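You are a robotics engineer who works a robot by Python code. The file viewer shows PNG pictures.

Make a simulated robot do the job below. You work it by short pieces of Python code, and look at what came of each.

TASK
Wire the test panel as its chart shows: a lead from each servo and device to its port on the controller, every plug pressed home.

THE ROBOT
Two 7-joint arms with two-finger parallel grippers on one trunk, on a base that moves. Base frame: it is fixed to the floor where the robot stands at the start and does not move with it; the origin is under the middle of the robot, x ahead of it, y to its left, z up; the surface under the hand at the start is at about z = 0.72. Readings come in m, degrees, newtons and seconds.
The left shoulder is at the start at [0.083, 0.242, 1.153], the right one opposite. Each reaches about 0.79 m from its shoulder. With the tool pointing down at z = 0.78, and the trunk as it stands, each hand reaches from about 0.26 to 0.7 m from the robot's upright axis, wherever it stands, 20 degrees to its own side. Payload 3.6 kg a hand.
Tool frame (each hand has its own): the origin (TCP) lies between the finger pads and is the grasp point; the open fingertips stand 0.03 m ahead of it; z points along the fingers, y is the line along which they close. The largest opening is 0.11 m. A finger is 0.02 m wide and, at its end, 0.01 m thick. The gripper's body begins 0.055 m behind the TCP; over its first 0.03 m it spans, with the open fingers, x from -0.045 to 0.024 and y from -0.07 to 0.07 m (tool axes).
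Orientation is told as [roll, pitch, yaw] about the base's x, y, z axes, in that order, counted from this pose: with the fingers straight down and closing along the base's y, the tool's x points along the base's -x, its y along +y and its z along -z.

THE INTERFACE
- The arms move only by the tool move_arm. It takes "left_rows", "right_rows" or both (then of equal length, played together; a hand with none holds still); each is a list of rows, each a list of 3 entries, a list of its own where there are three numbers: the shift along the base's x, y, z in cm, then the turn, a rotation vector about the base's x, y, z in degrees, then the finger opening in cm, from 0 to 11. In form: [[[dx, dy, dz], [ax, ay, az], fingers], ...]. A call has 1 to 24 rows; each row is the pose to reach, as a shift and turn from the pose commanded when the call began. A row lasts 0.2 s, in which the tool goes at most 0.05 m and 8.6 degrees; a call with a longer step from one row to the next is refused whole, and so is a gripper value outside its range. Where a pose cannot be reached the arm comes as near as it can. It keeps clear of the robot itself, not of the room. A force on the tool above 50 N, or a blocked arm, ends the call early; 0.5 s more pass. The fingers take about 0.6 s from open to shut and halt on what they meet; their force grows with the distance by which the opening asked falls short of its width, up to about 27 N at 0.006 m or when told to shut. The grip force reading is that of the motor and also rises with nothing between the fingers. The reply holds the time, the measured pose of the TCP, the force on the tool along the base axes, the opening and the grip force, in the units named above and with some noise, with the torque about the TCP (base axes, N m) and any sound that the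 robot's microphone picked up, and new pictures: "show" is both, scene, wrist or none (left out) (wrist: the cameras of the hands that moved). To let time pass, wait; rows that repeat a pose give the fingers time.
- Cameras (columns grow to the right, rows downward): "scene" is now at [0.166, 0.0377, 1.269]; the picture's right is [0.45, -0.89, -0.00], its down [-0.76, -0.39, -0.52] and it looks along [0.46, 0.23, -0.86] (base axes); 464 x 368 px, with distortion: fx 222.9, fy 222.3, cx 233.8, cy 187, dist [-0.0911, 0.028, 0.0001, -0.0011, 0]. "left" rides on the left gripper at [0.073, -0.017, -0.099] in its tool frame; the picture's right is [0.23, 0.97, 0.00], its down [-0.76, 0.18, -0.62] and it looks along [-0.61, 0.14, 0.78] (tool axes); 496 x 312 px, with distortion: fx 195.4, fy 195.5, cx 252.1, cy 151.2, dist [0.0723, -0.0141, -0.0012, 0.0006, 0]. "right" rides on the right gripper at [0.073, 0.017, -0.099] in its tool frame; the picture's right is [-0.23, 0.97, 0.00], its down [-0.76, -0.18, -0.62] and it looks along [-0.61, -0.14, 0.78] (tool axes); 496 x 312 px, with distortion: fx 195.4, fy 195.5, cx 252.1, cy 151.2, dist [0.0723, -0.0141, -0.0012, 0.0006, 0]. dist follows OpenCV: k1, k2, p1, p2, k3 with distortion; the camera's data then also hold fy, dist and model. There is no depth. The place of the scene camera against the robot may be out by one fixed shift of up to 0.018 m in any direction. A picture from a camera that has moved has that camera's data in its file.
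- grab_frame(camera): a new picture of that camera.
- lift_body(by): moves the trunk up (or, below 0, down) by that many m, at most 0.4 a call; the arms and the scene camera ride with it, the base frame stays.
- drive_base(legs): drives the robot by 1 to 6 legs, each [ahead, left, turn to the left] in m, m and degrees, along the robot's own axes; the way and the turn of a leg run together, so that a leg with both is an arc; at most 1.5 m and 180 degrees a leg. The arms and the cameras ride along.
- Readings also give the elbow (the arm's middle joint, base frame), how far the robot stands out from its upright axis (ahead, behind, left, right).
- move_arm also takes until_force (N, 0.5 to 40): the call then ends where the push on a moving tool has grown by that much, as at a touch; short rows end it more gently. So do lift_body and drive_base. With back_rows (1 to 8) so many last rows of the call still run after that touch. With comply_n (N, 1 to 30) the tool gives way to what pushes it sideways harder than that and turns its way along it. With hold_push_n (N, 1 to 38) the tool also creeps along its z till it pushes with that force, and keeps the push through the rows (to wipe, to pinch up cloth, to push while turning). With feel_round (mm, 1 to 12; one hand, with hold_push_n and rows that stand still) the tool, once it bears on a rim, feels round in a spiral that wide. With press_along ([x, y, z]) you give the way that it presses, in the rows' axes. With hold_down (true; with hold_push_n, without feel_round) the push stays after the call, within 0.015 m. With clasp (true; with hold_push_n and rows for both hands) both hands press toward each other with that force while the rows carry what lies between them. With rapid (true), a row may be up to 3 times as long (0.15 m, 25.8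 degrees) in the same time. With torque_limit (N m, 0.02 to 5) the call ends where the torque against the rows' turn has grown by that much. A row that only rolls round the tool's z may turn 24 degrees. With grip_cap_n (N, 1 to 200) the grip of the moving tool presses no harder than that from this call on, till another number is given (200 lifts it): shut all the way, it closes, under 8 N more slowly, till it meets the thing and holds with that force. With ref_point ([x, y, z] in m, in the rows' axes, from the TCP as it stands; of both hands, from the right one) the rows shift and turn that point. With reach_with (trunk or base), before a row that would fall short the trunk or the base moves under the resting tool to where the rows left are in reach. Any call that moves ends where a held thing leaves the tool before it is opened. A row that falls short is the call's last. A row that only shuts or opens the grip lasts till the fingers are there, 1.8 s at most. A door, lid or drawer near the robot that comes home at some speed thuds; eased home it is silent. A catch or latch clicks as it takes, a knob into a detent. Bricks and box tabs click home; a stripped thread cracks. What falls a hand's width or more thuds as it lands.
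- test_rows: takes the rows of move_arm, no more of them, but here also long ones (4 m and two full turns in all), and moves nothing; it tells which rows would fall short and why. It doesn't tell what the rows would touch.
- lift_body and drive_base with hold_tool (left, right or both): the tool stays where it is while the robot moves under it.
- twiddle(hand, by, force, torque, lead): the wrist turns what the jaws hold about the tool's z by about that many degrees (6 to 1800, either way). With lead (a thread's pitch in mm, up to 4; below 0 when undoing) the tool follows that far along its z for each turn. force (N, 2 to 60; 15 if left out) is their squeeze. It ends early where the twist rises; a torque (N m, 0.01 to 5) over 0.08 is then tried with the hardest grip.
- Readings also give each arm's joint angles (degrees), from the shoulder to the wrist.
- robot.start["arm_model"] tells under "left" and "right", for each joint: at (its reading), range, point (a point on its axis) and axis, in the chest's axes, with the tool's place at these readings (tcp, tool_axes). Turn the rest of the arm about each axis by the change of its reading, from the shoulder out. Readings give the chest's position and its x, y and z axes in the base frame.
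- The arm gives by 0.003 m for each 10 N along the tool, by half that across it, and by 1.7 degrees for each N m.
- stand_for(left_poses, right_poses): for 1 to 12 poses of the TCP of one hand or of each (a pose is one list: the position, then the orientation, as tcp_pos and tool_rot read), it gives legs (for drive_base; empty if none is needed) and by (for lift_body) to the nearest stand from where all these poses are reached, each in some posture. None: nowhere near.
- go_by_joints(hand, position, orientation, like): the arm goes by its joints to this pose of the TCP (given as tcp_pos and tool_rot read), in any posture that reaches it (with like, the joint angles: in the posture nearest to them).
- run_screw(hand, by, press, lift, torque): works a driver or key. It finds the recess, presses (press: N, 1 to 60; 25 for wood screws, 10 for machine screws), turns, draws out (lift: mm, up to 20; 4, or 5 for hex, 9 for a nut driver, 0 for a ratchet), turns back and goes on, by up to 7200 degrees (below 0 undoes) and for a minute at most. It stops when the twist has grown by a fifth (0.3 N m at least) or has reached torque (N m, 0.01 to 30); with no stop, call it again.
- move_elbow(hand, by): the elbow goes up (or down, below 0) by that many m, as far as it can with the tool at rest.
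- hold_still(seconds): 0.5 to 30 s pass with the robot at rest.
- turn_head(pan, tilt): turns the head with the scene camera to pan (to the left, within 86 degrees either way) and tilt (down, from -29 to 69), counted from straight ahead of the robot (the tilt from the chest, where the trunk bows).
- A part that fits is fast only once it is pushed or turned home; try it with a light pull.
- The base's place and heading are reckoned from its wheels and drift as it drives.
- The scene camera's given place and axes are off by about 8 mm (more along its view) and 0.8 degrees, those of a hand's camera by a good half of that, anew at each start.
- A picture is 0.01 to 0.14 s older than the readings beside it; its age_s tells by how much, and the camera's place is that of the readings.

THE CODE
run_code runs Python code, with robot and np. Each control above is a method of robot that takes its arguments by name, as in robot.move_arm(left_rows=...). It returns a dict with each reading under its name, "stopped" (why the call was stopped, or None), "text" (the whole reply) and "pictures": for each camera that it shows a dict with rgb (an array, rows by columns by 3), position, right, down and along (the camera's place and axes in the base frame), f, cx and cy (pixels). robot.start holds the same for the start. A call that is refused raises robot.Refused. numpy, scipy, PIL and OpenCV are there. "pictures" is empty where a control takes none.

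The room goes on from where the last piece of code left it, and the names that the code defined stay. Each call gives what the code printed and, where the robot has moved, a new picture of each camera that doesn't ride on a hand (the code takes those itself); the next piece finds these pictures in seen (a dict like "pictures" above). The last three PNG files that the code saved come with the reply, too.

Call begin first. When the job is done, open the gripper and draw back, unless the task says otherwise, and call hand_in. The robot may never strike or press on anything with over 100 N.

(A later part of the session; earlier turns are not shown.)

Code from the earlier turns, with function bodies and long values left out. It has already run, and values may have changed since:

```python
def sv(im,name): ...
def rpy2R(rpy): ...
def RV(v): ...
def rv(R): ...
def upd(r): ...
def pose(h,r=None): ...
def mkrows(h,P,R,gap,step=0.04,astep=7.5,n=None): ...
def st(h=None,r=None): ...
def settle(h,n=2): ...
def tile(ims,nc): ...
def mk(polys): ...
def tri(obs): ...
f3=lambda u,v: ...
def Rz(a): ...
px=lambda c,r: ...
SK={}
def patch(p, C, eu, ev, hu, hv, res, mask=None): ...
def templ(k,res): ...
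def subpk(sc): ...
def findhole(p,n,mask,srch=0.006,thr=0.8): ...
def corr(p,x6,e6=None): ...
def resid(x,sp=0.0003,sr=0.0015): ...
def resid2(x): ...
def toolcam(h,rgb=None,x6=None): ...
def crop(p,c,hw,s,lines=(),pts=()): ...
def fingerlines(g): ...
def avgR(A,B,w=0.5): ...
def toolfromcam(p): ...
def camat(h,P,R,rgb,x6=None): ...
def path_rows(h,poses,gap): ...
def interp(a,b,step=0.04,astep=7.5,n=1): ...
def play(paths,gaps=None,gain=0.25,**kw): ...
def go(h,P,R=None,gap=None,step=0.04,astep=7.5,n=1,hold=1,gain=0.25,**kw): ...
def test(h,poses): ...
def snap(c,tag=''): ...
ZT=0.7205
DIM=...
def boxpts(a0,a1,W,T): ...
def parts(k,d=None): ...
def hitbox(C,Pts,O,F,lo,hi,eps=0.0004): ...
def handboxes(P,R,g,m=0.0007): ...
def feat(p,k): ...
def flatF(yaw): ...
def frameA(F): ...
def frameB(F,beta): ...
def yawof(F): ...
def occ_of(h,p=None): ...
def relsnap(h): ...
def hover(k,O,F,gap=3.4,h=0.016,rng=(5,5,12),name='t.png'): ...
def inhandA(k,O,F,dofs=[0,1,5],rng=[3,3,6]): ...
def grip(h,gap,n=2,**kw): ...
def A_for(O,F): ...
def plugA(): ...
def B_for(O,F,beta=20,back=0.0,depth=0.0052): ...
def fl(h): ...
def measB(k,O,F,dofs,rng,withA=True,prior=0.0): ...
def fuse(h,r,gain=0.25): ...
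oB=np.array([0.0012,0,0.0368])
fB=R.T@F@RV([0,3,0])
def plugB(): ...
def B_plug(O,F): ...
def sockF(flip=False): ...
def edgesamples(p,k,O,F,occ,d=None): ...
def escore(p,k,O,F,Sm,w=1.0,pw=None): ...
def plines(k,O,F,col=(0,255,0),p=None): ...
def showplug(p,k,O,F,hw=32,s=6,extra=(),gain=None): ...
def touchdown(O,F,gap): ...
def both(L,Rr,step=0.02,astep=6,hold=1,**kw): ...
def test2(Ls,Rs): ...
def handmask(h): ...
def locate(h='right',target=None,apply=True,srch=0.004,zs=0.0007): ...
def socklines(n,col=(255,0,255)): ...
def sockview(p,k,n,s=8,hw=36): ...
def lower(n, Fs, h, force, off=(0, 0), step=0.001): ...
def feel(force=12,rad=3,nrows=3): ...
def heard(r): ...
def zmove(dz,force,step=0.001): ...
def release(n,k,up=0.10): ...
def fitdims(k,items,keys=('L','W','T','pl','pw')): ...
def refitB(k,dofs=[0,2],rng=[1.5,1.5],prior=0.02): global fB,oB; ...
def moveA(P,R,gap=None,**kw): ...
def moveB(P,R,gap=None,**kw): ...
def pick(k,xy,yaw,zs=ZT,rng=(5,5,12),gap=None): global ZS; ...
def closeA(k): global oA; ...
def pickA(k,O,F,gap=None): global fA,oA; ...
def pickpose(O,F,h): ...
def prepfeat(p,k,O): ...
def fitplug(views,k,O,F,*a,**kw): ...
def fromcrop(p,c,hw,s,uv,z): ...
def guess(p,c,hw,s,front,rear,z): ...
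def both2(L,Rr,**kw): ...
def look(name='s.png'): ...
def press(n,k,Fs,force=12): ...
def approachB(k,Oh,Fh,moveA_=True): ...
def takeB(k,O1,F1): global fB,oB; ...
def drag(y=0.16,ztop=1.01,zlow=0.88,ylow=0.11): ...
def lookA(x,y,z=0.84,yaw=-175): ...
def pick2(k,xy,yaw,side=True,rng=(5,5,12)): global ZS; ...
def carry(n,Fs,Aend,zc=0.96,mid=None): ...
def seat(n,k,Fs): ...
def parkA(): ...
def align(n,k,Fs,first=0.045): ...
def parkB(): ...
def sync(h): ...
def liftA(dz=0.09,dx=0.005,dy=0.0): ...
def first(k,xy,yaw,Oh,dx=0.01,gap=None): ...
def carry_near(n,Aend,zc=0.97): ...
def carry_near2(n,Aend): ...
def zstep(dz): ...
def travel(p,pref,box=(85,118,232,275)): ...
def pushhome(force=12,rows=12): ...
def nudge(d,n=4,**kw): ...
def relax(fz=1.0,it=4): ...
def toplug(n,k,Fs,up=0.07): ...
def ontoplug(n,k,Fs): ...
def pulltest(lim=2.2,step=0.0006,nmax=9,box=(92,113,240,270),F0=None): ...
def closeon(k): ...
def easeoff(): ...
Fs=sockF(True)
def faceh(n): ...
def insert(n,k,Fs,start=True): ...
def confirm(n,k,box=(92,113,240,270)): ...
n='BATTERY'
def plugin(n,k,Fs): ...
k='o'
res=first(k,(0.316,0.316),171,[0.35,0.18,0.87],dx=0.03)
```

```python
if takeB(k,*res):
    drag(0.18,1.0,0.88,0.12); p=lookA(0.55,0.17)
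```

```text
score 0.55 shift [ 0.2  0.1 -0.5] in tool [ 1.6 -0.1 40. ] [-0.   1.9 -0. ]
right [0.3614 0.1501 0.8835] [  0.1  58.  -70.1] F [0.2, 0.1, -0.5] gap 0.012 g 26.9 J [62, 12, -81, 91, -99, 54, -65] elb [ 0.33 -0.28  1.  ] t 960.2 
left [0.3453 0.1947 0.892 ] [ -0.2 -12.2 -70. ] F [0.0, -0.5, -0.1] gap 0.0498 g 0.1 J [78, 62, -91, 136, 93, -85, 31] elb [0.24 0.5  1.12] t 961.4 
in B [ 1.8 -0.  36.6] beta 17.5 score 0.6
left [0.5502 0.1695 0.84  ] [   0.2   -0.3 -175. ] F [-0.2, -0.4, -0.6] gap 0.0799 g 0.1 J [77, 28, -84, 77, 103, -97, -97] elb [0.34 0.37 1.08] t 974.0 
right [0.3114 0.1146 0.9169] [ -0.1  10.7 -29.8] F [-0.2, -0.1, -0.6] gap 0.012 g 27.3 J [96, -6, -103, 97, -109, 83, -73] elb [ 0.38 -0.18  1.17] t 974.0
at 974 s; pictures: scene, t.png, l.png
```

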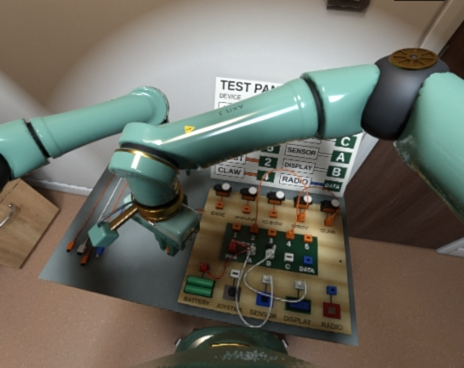

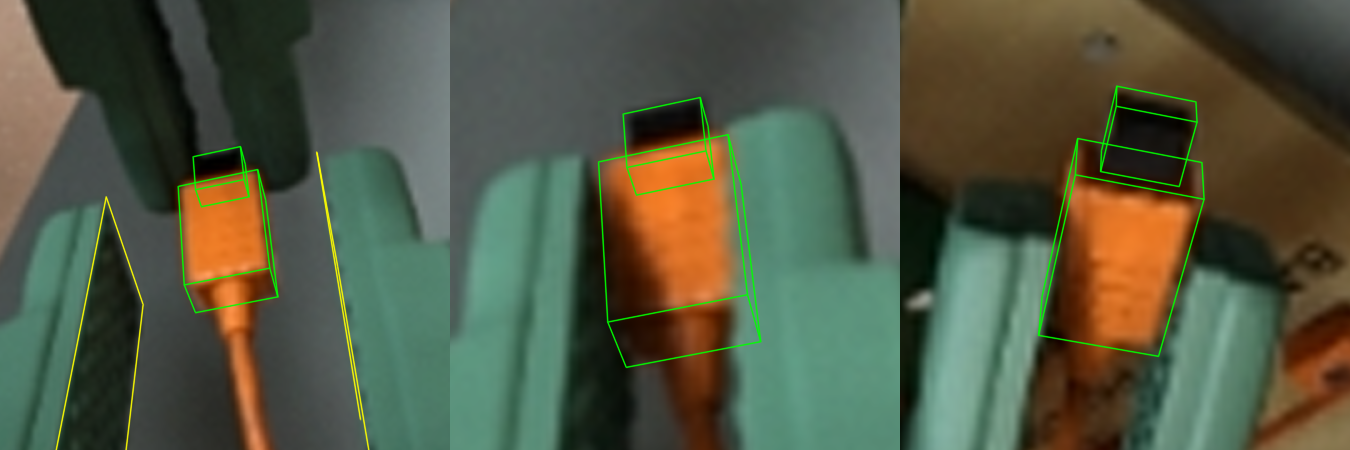

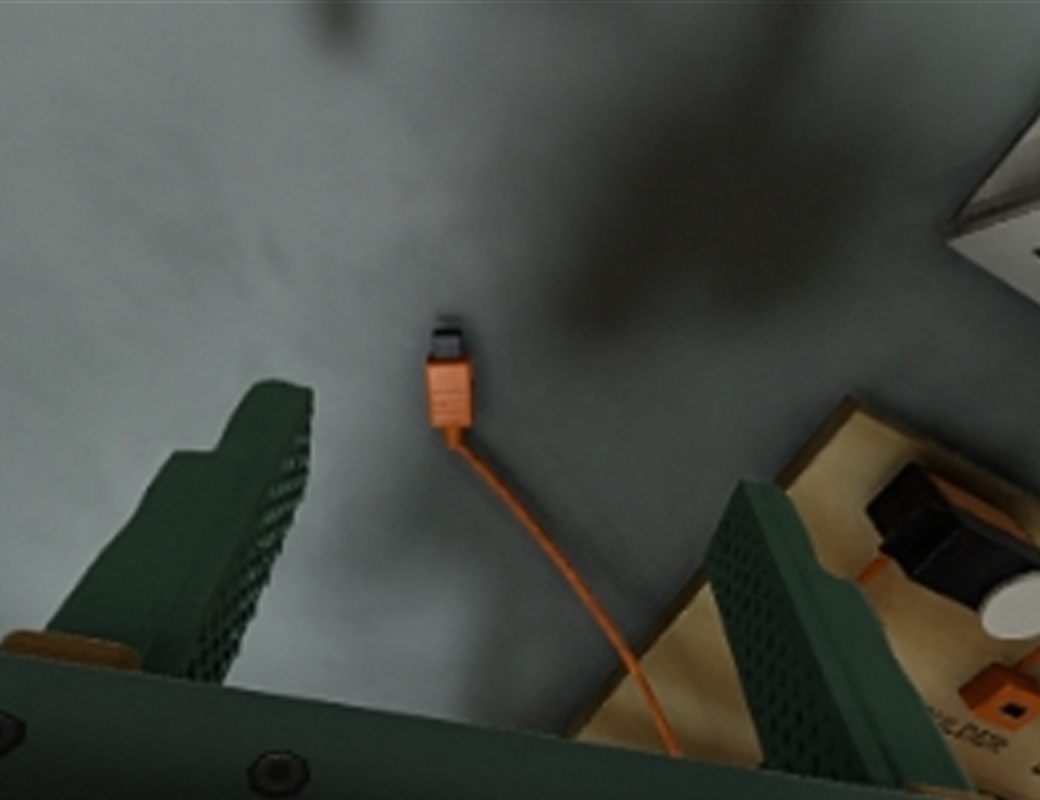

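```python
xy,yaw=guess(p,(252,100),(130,100),4,(449,362),(452,426),ZT+DIM[k]['T'])
ok=pick2(k,xy,yaw); print(ok); st()
```

```text
[0.5334 0.1862 0.7275] 17.0 19.6
plug [0.5327 0.1853 0.724 ] 20.5 score 0.52 shift [-0.8 -1.2  3.5]
side fit [ 2.1 -1.  -3.5] 0.59
STOPPED stopped in row 9 (left hand): the force on the tool changed by as much as was asked; the commanded pose now lies on the row's line, as far along as the tool got
touch at 0.7196 [-0.3, -0.2, -0.6]
score 0.5 shift [-0.3  0.  -4.6] in tool [-12.1   0.6  27.5] [ 0.  -0.  -4.6]
left [0.5444 0.1902 0.7508] [   0.2    0.  -159.7] F [-1.0, -0.2, 0.6] gap 0.007 g 26.6 J [69, 27, -85, 68, 93, -86, -92] elb [0.33 0.36 1.04] t 985.0 
True
left [0.5444 0.1902 0.7508] [   0.2    0.  -159.7] F [-1.0, -0.2, 0.6] gap 0.007 g 26.6 J [69, 27, -85, 68, 93, -86, -92] elb [0.33 0.36 1.04] t 985.0 
right [0.3114 0.1144 0.917 ] [ -0.1  10.7 -29.8] F [-0.3, -0.4, -0.1] gap 0.012 g 26.7 J [97, -6, -103, 98, -109, 84, -73] elb [ 0.38 -0.18  1.17] t 985.0
at 985 s; pictures: scene, r.png, t.png
```

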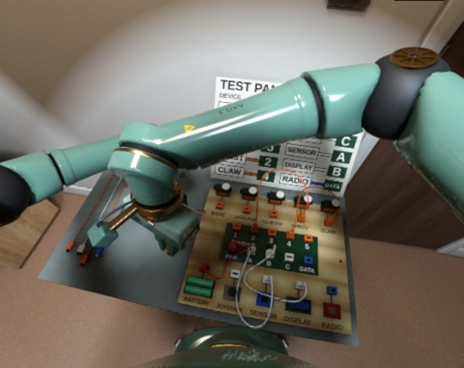

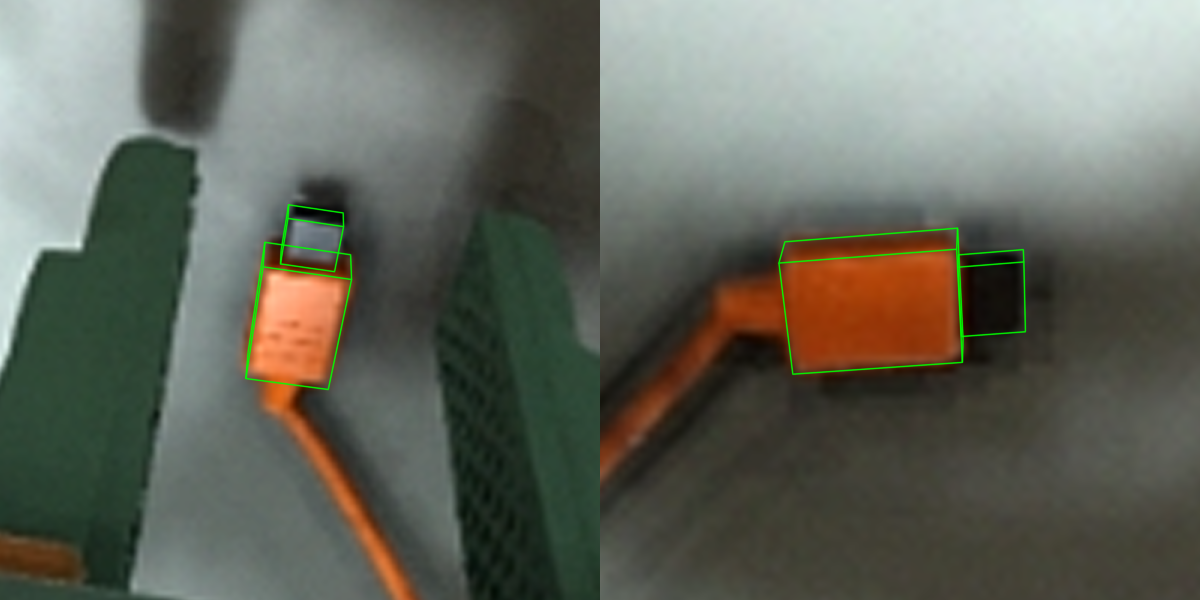

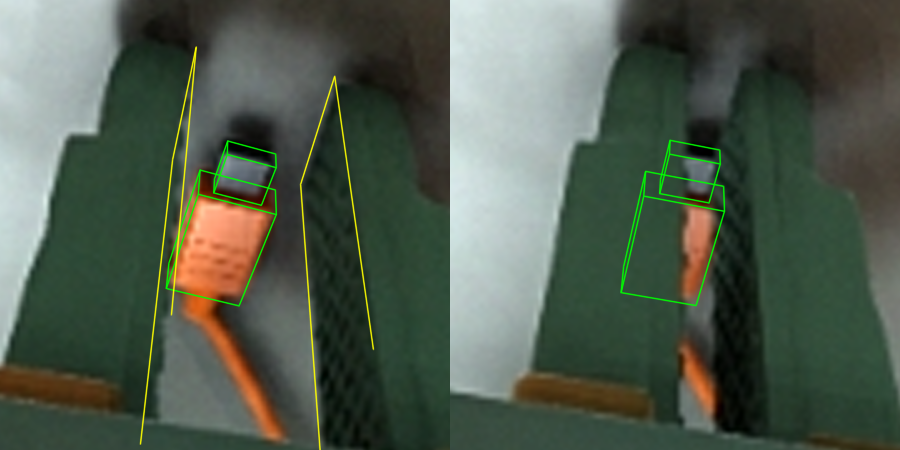

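```python
n='ELBOW'; Fs=sockF(False)
carry(n,Fs,[0.46,0.08,0.90]); p=snap('right'); sv(crop(p,(252,100),(200,100),3.5),'r.png'); look()
```

```text
left [0.4612 0.0992 0.9198] [  0.  -17.9 -92.2] F [-0.1, 0.5, 0.4] gap 0.007 g 27.0 J [87, 38, -91, 106, 110, -82, -2] elb [0.33 0.41 1.13] t 993.9 
right [ 0.454  -0.1172  0.8703] [  0.2 -17.6  -9.7] F [-0.5, -0.4, -0.1] gap 0.012 g 26.7 J [105, 25, -124, 114, -138, 75, -92] elb [ 0.36 -0.35  1.2 ] t 993.9
at 995 s; pictures: scene, r.png, s.png
```

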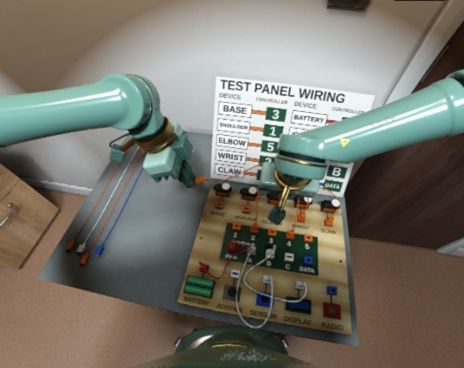

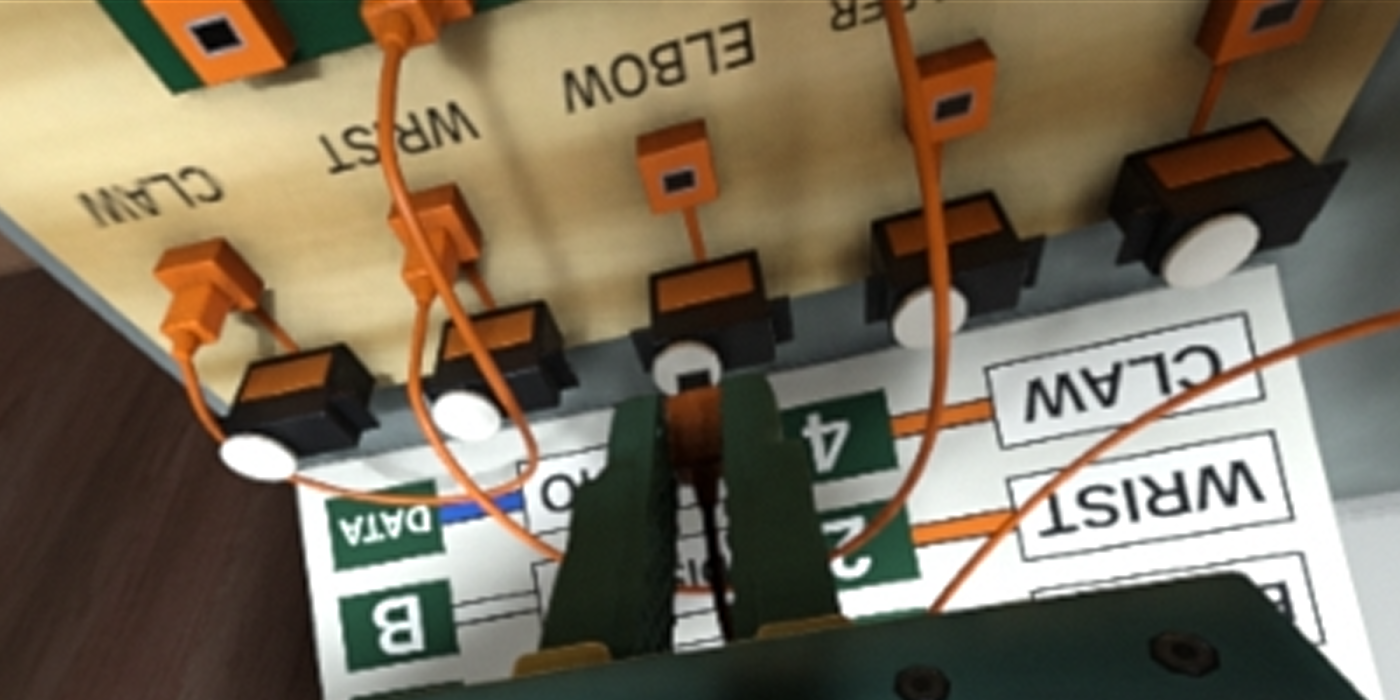

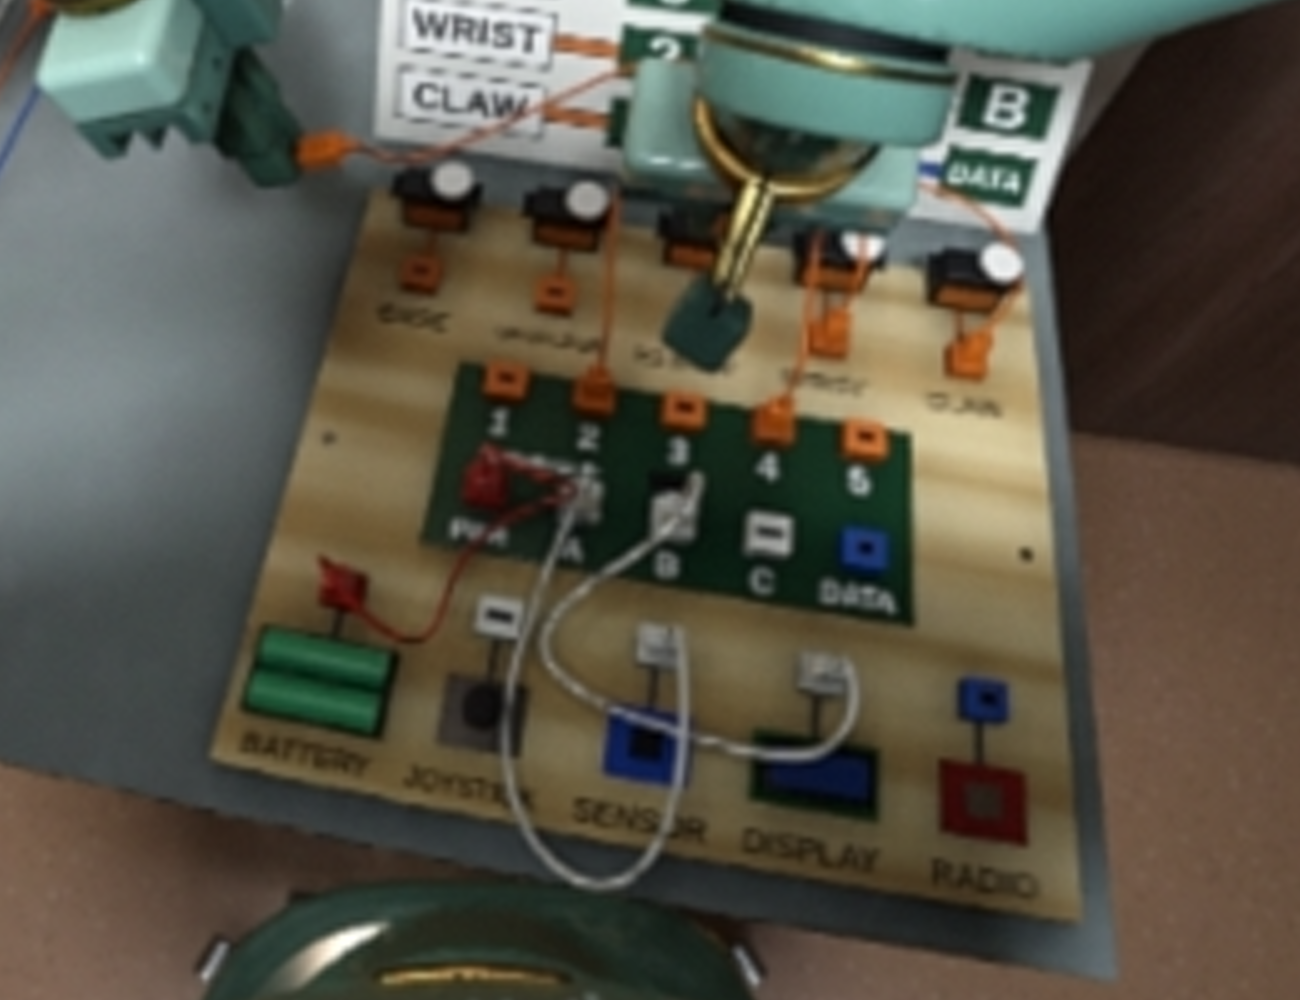

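```python
moveA(*A_for(np.array([0.46,0.07,0.88]),Rz(88)@RV([0,18,0])),hold=0)
align(n,k,Fs); print(np.round(oB*1000,1),np.degrees(np.arctan2(fB[0,0],fB[2,0])))
```

```text
refit [ 0.2 -0.2] score 0.51
holes {'BASE': [1.2, 2.1], '3': [1.2, 0.6], '5': [1.4, -0.2]} corr [-0.9 -0.7 -1.1]
holes {'3': [-0.4, 0.5], '5': [-0.4, 1.1]} corr [ 0.1 -0.5  0.5]
right [ 0.4557 -0.1169  0.7925] [ -0.1 -17.2  -9.8] F [0.9, 0.2, -0.2] gap 0.012 g 27.5 J [95, 22, -126, 106, -144, 70, -89] elb [ 0.37 -0.34  1.15] t 1000.0 
[ 1.7 -0.  36.8] 17.457044261734595
at 1000 s; pictures: scene, t.png
```

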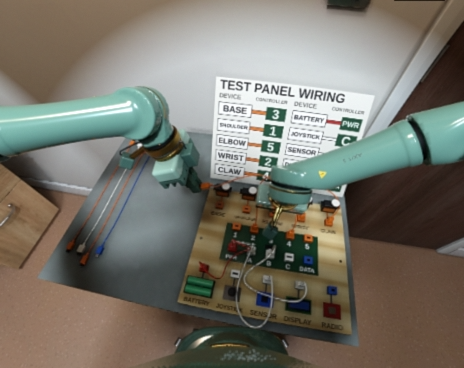

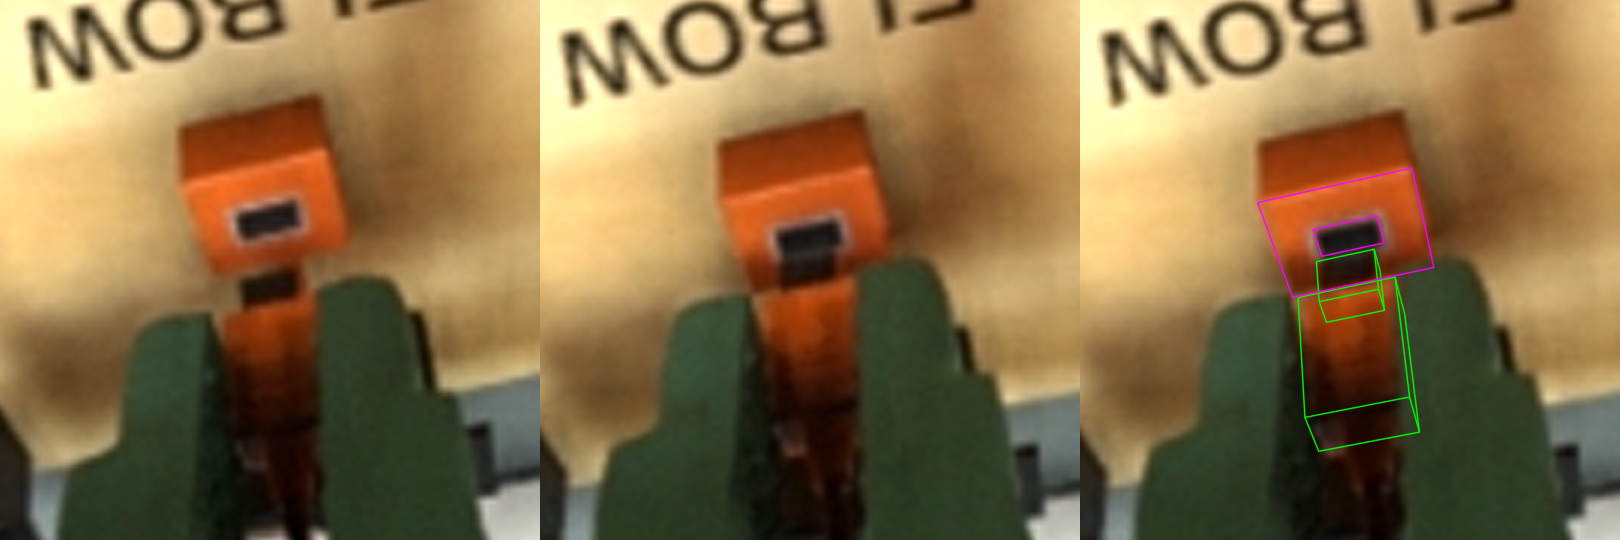

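```python
ok=plugin(n,k,Fs); look()
```

```text
10.2 [0.2, 1.4, 0.5]  | 7.7 [3.3, -0.1, 0.8]  | 7.5 [3.3, -0.3, 0.8]  | 8.0 [2.0, -0.7, 0.8]  | 7.5 [2.0, -1.9, 3.4]  | 4.9 [2.0, -2.7, 4.7]  | 4.4 [1.8, -3.7, 6.5]  | 5.1 [1.7, -0.9, 5.5]  | 3.0 [1.5, -0.8, 5.2]  | 1.6 [2.5, -1.5, 5.2]  | 1.2 [3.0, -0.8, 5.1] ['heard: snap'] | 
snap True h 1.2
F [2.3, -0.9, 6.3] []
right [ 0.4548 -0.1161  0.7809] [  0.  -17.6 -10. ] F [0.1, 0.9, 0.9] gap 0.0201 g 0.1 J [93, 21, -127, 104, -146, 69, -88] elb [ 0.37 -0.33  1.14] t 1010.4 
d [0. 0. 1.] F [0.7, -0.4, 0.6] T [0.02, -0.02, -0.01] [] 
right [ 0.4554 -0.1158  0.781 ] [  0.1 -17.6  -9.9] F [1.7, 0.0, 0.0] gap 0.0117 g 26.9 J [93, 21, -127, 104, -146, 69, -88] elb [ 0.37 -0.33  1.14] t 1012.3 
d [0.  0.  0.6] F [2.3, 0.0, 0.0] T [-0.02, -0.04, -0.02] [] 
   z 0.4 pic (1.0, np.float32(0.01), np.float32(0.01))
d [0.  0.  0.6] F [1.0, 1.0, -3.8] T [0.02, -0.06, 0.02] [] 
   z 0.4 pic (1.0, np.float32(0.03), np.float32(0.01))
   mean F [1.0, -0.7, -2.8]
HOLDS
d [ 0.   0.  -0.8] F [-2.1, 0.8, 0.9] T [0.01, 0.07, 0.0] [] 
d [ 0.   0.  -0.8] F [-2.3, 1.2, 0.0] T [0.0, 0.07, 0.0] [] 
d [ 0.   0.  -0.8] F [1.2, -0.2, 2.6] T [-0.06, -0.05, 0.01] [] 
right [ 0.4558 -0.1161  0.7781] [ -0.1 -17.5  -9.9] F [0.5, 0.1, 0.7] gap 0.0269 g 0.0 J [93, 21, -127, 104, -146, 69, -88] elb [ 0.37 -0.33  1.14] t 1018.3
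at 1024 s; pictures: scene, t.png, r.png, s.png
```

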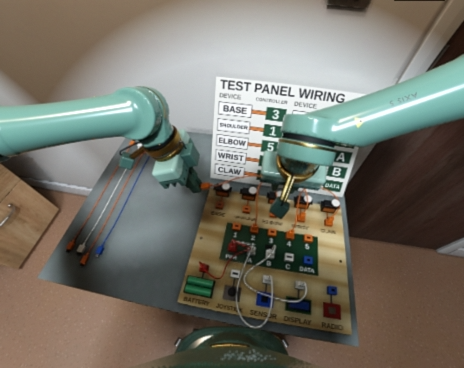

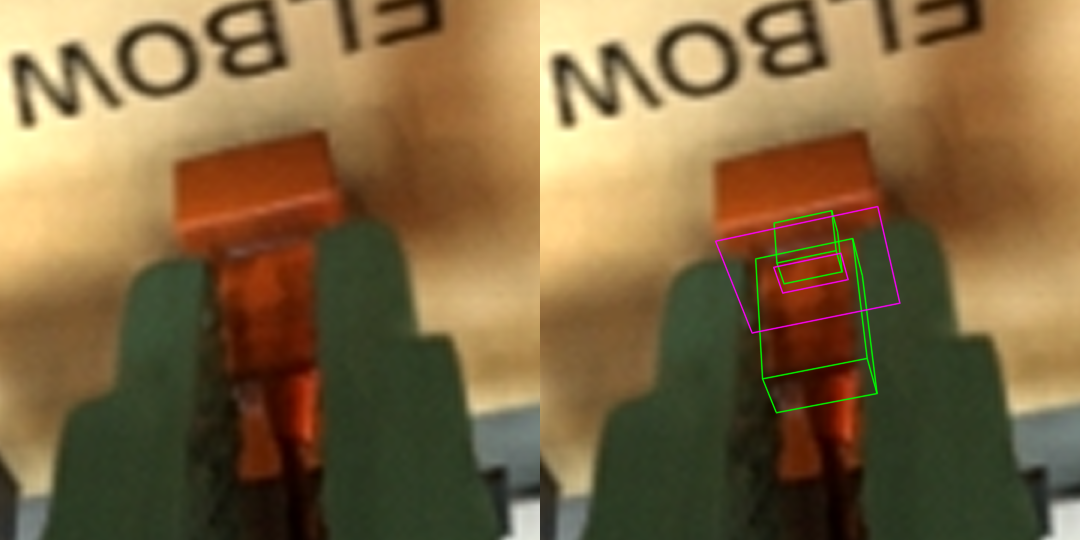

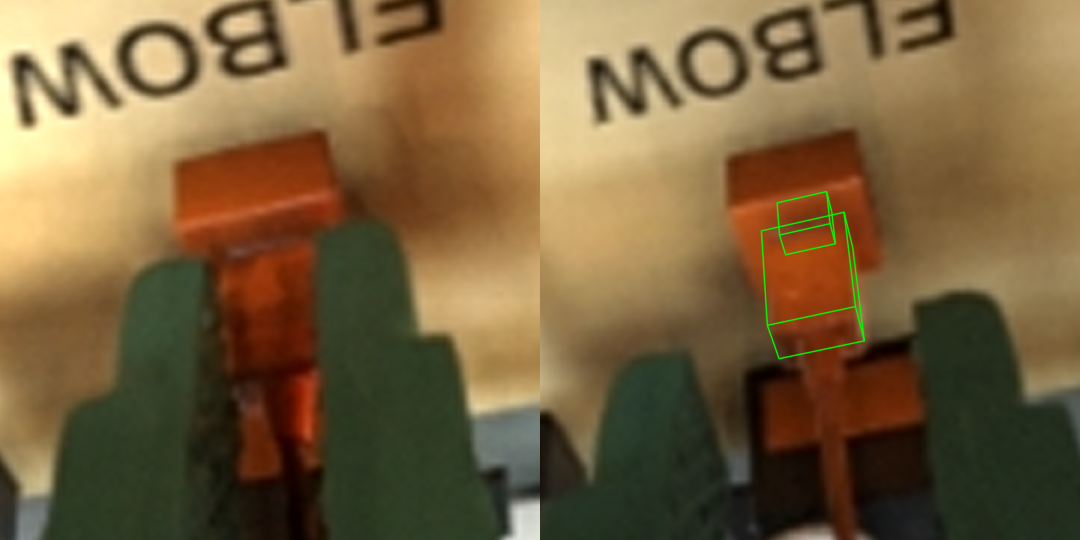

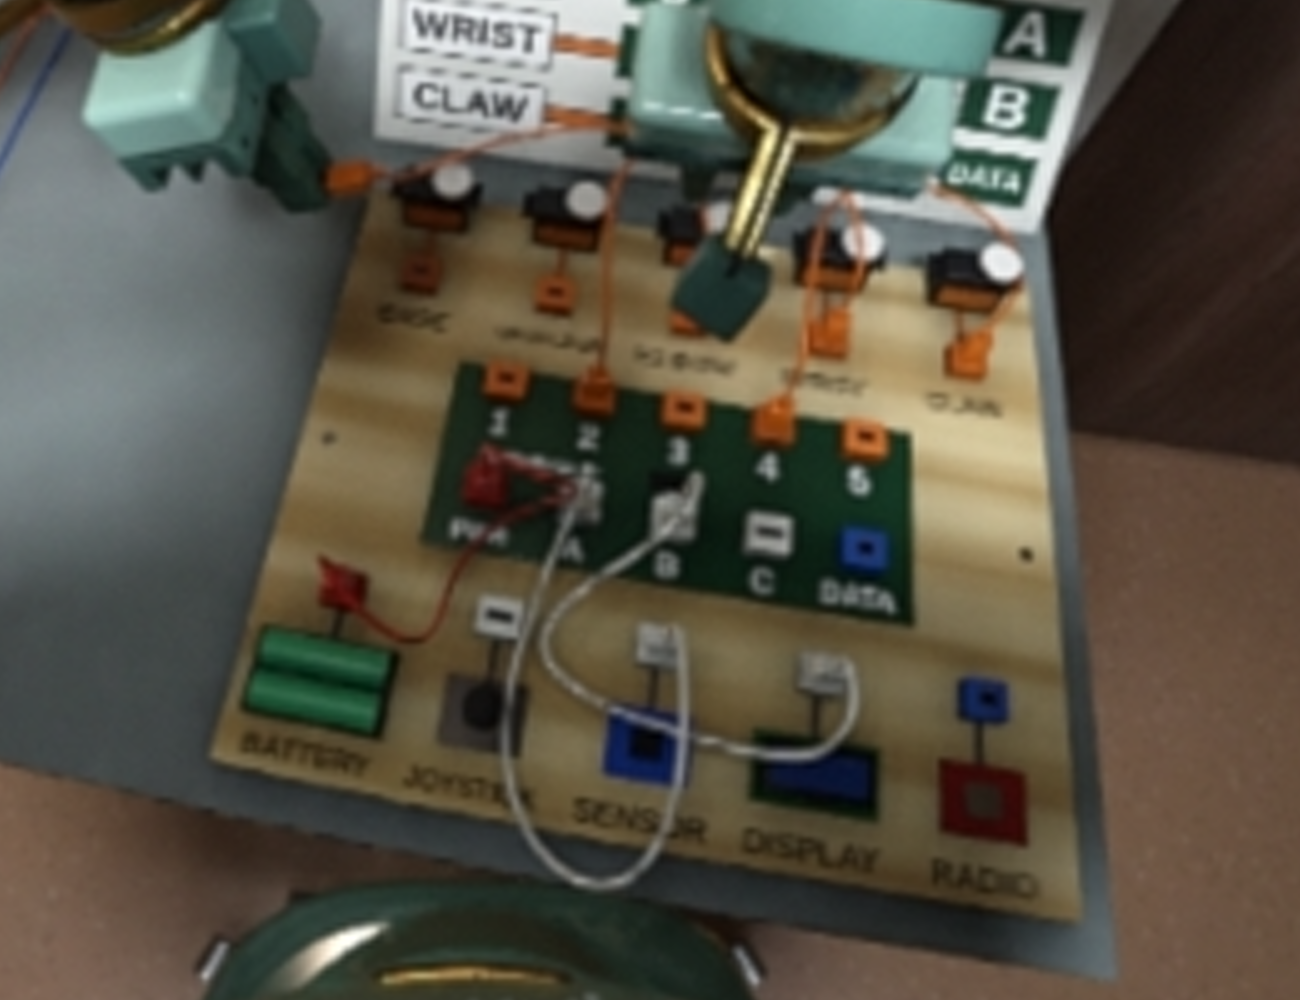

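```python
p=toplug('4','o',Fs,up=0.10)
```

```text
holes {'BASE': [2.3, 2.4], '1': [1.4, 1.4], '3': [1.5, 0.6], '5': [1.6, 0.1], 'C': [1.1, 0.3], 'DATA': [1.1, 0.2]} corr [-0.8 -0.4 -0.9]
right [ 0.3757 -0.1519  0.8191] [  0.  -17.1  -9.9] F [0.5, -0.1, -0.3] gap 0.0269 g 0.1 J [99, 29, -132, 126, -156, 77, -79] elb [ 0.35 -0.38  1.17] t 1028.6
at 1029 s; pictures: scene, t.png
```

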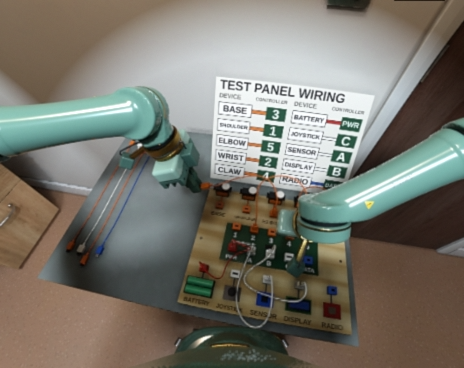

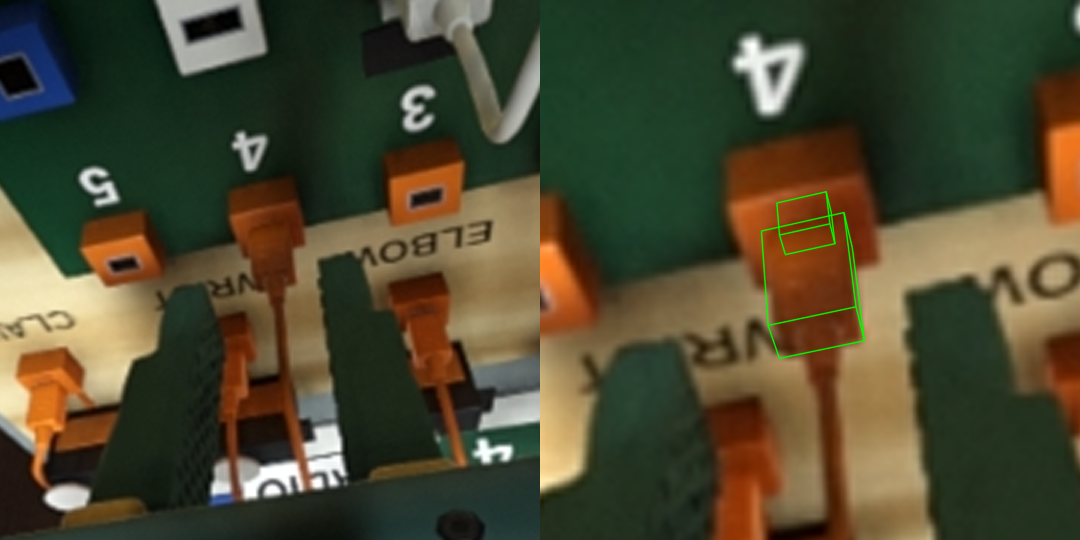

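```python
O,F=ontoplug('4','o',Fs); closeon('o'); ok,tot=pulltest(lim=2.5)
if ok:
    easeoff(); im=release('4','o',up=0.12); sv(im,'r.png')
    moveB([0.44,-0.14,0.97],rpy2R([0,30,-70]),gap=3.2,hold=0)
    res=approachB(k,np.array([0.43,0.06,0.92]),Rz(85)@RV([0,20,0])); st(); look()
```

```text
holes {'1': [-0.3, 1.1], '3': [-0.1, 0.7], 'C': [-0.2, 0.5], 'DATA': [-0.0, 0.5]} corr [ 0.2 -0.7 -0.3]
fit [-2.1  0.5] 0.21
right [ 0.3872 -0.1521  0.7853] [  0.1 -17.5  -9.9] F [0.1, 0.6, 0.3] gap 0.0269 g 0.1 J [95, 28, -133, 120, -158, 74, -79] elb [ 0.36 -0.37  1.14] t 1031.0 
right [ 0.3872 -0.1522  0.7855] [  0.1 -17.5  -9.9] F [0.1, -0.6, 0.0] gap 0.0159 g 0.0 J [95, 28, -133, 120, -158, 74, -79] elb [ 0.36 -0.37  1.15] t 1031.9 
right [ 0.3871 -0.1526  0.7854] [ -0.1 -17.4  -9.9] F [-1.1, -0.7, 1.3] gap 0.0119 g 27.4 J [95, 28, -133, 120, -158, 74, -79] elb [ 0.36 -0.37  1.15] t 1032.9 
d [0.  0.  0.6] F [-1.6, -0.7, 0.7] T [0.02, 0.06, 0.0] [] 
   z -0.0 pic (0.99, np.float32(-0.03), np.float32(0.02))
d [0.  0.  0.6] F [-2.6, 0.2, -3.3] T [0.02, 0.13, 0.0] [] 
   z 0.1 pic (0.98, np.float32(0.01), np.float32(0.07))
   mean F [-2.2, 0.7, -2.9]
HOLDS
d [ 0.   0.  -0.8] F [-2.2, 0.5, -0.1] T [0.02, 0.12, -0.01] [] 
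d [ 0.   0.  -0.8] F [-0.7, 0.1, 1.4] T [-0.03, 0.03, -0.04] [] 
right [ 0.3883 -0.1529  0.7849] [  0.  -17.3  -9.9] F [-0.1, 1.4, 0.2] gap 0.0268 g 0.1 J [95, 28, -133, 120, -158, 74, -79] elb [ 0.36 -0.37  1.14] t 1037.9 
score 0.51 shift [-0.1  1.6 -0.5  4.2] in tool [ 1.1 -1.6 49.3] [0.  4.2 0. ]
left [0.4293 0.0795 0.9399] [  0.  -19.9 -95. ] F [0.7, -0.6, -0.4] gap 0.007 g 26.6 J [89, 39, -90, 113, 111, -81, 2] elb [0.33 0.41 1.14] t 1051.3 
right [0.4262 0.0221 0.9485] [ -0.2  50.1 -95.1] F [-0.3, 0.0, 0.0] gap 0.0319 g 0.1 J [85, 35, -96, 114, -108, 38, -19] elb [ 0.34 -0.4   1.12] t 1051.3
at 1051 s; pictures: scene, r.png, t.png, s.png
```

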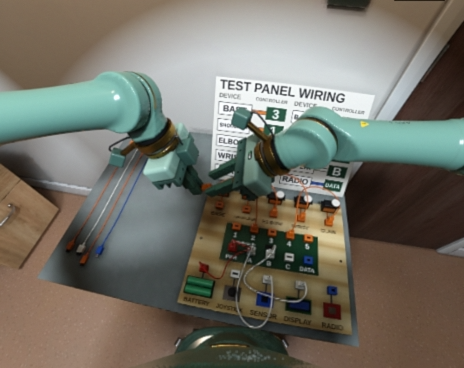

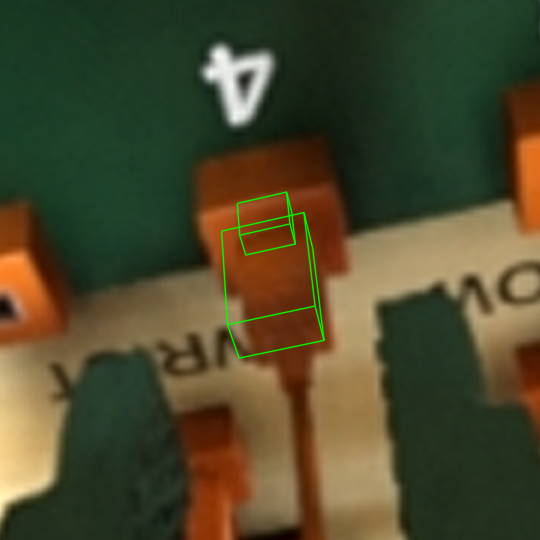

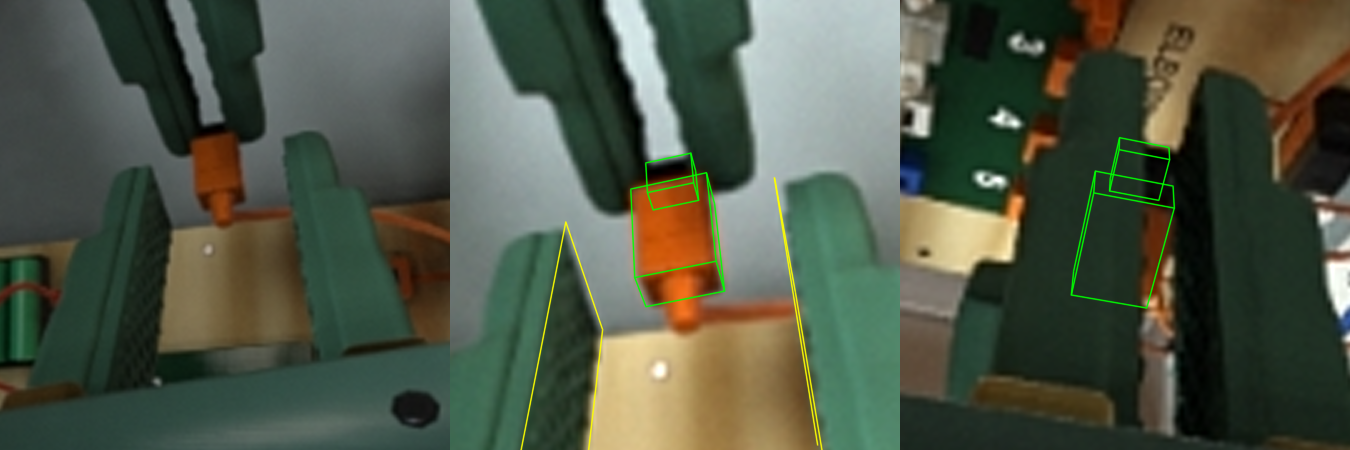

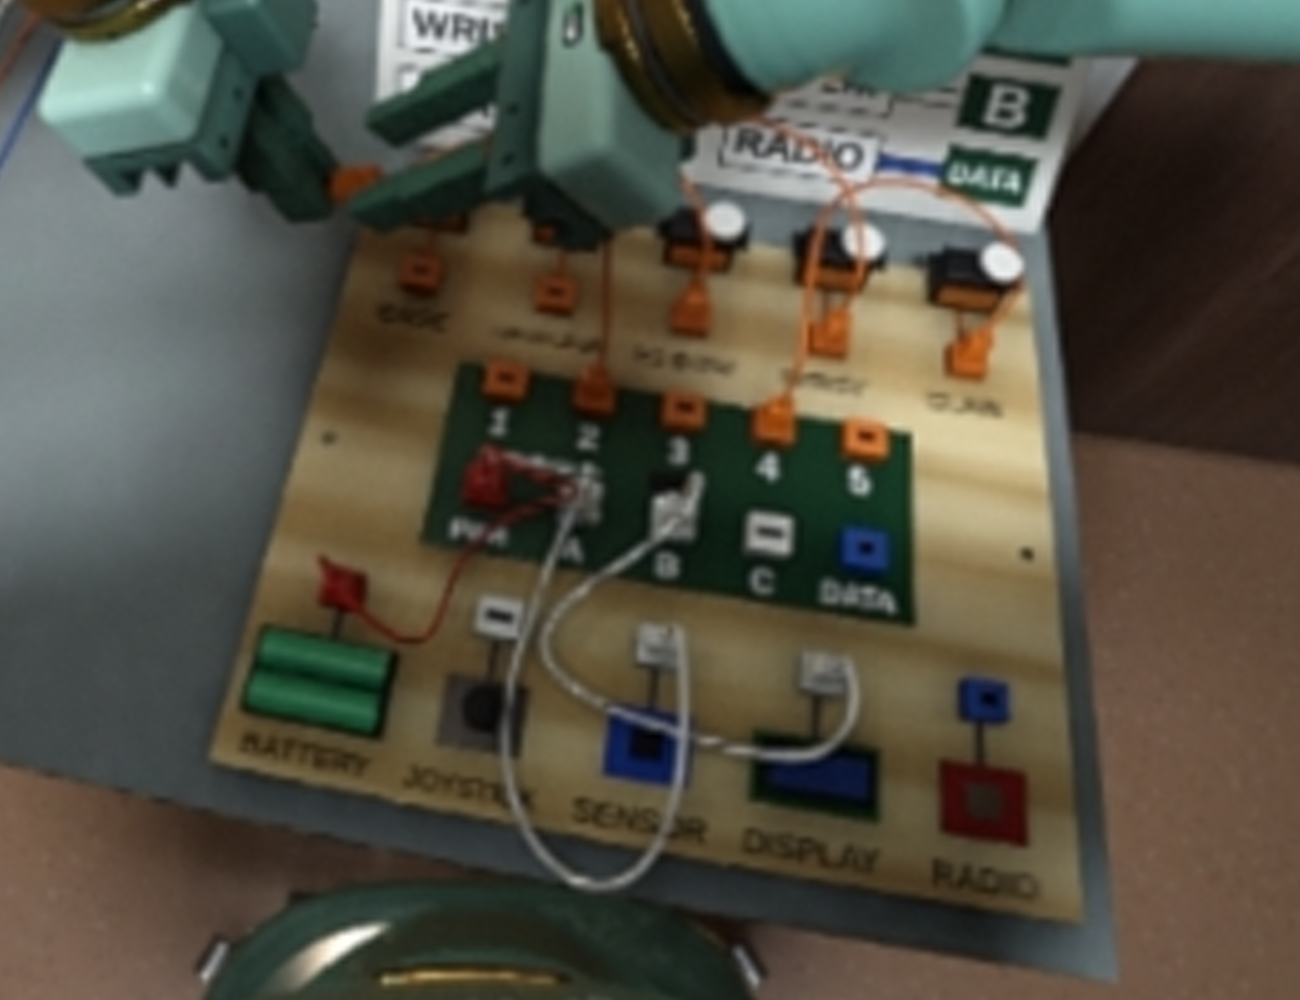

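```python
n='5'
if takeB(k,*res):
    parkA()
    moveB(*B_plug(np.array([0.42,-0.06,0.95]),Rz(140)@RV([0,55,0])),step=0.02,astep=6,hold=0)
    moveB(*B_plug(np.array([0.39,-0.17,0.94]),Rz(162)@RV([0,80,0])),step=0.02,astep=6,hold=0); look('l.png')
    moveB(*B_plug(SK[n]+[-0.005,-0.01,0.10],Fs),step=0.02,astep=6); st('right'); p=snap('right'); sv(crop(p,(252,100),(200,100),3.5),'r.png'); look()
```

```text
score 0.51 shift [-0.2 -0.1 -0.9] in tool [ 1.2  0.1 39.7] [ 0.   4.2 -0. ]
right [0.4254 0.0313 0.9407] [ -0.3  50.2 -95.1] F [0.3, 0.3, 0.7] gap 0.0122 g 27.0 J [84, 34, -96, 113, -110, 37, -18] elb [ 0.34 -0.39  1.11] t 1053.7 
left [0.4299 0.079  0.9399] [ -0.1 -19.9 -95. ] F [0.7, -0.1, -0.1] gap 0.0499 g 0.2 J [89, 39, -90, 113, 111, -82, 1] elb [0.33 0.41 1.14] t 1054.9 
in B [ 1.8  0.  36.3] beta 15.3 score 0.62
right [ 0.3727 -0.2107  0.8841] [  0.2 -15.4  -9.9] F [-0.6, 0.2, -0.8] gap 0.0122 g 26.9 J [113, 45, -134, 136, -147, 75, -91] elb [ 0.31 -0.45  1.22] t 1065.0
at 1065 s; pictures: scene, l.png, r.png, s.png
```

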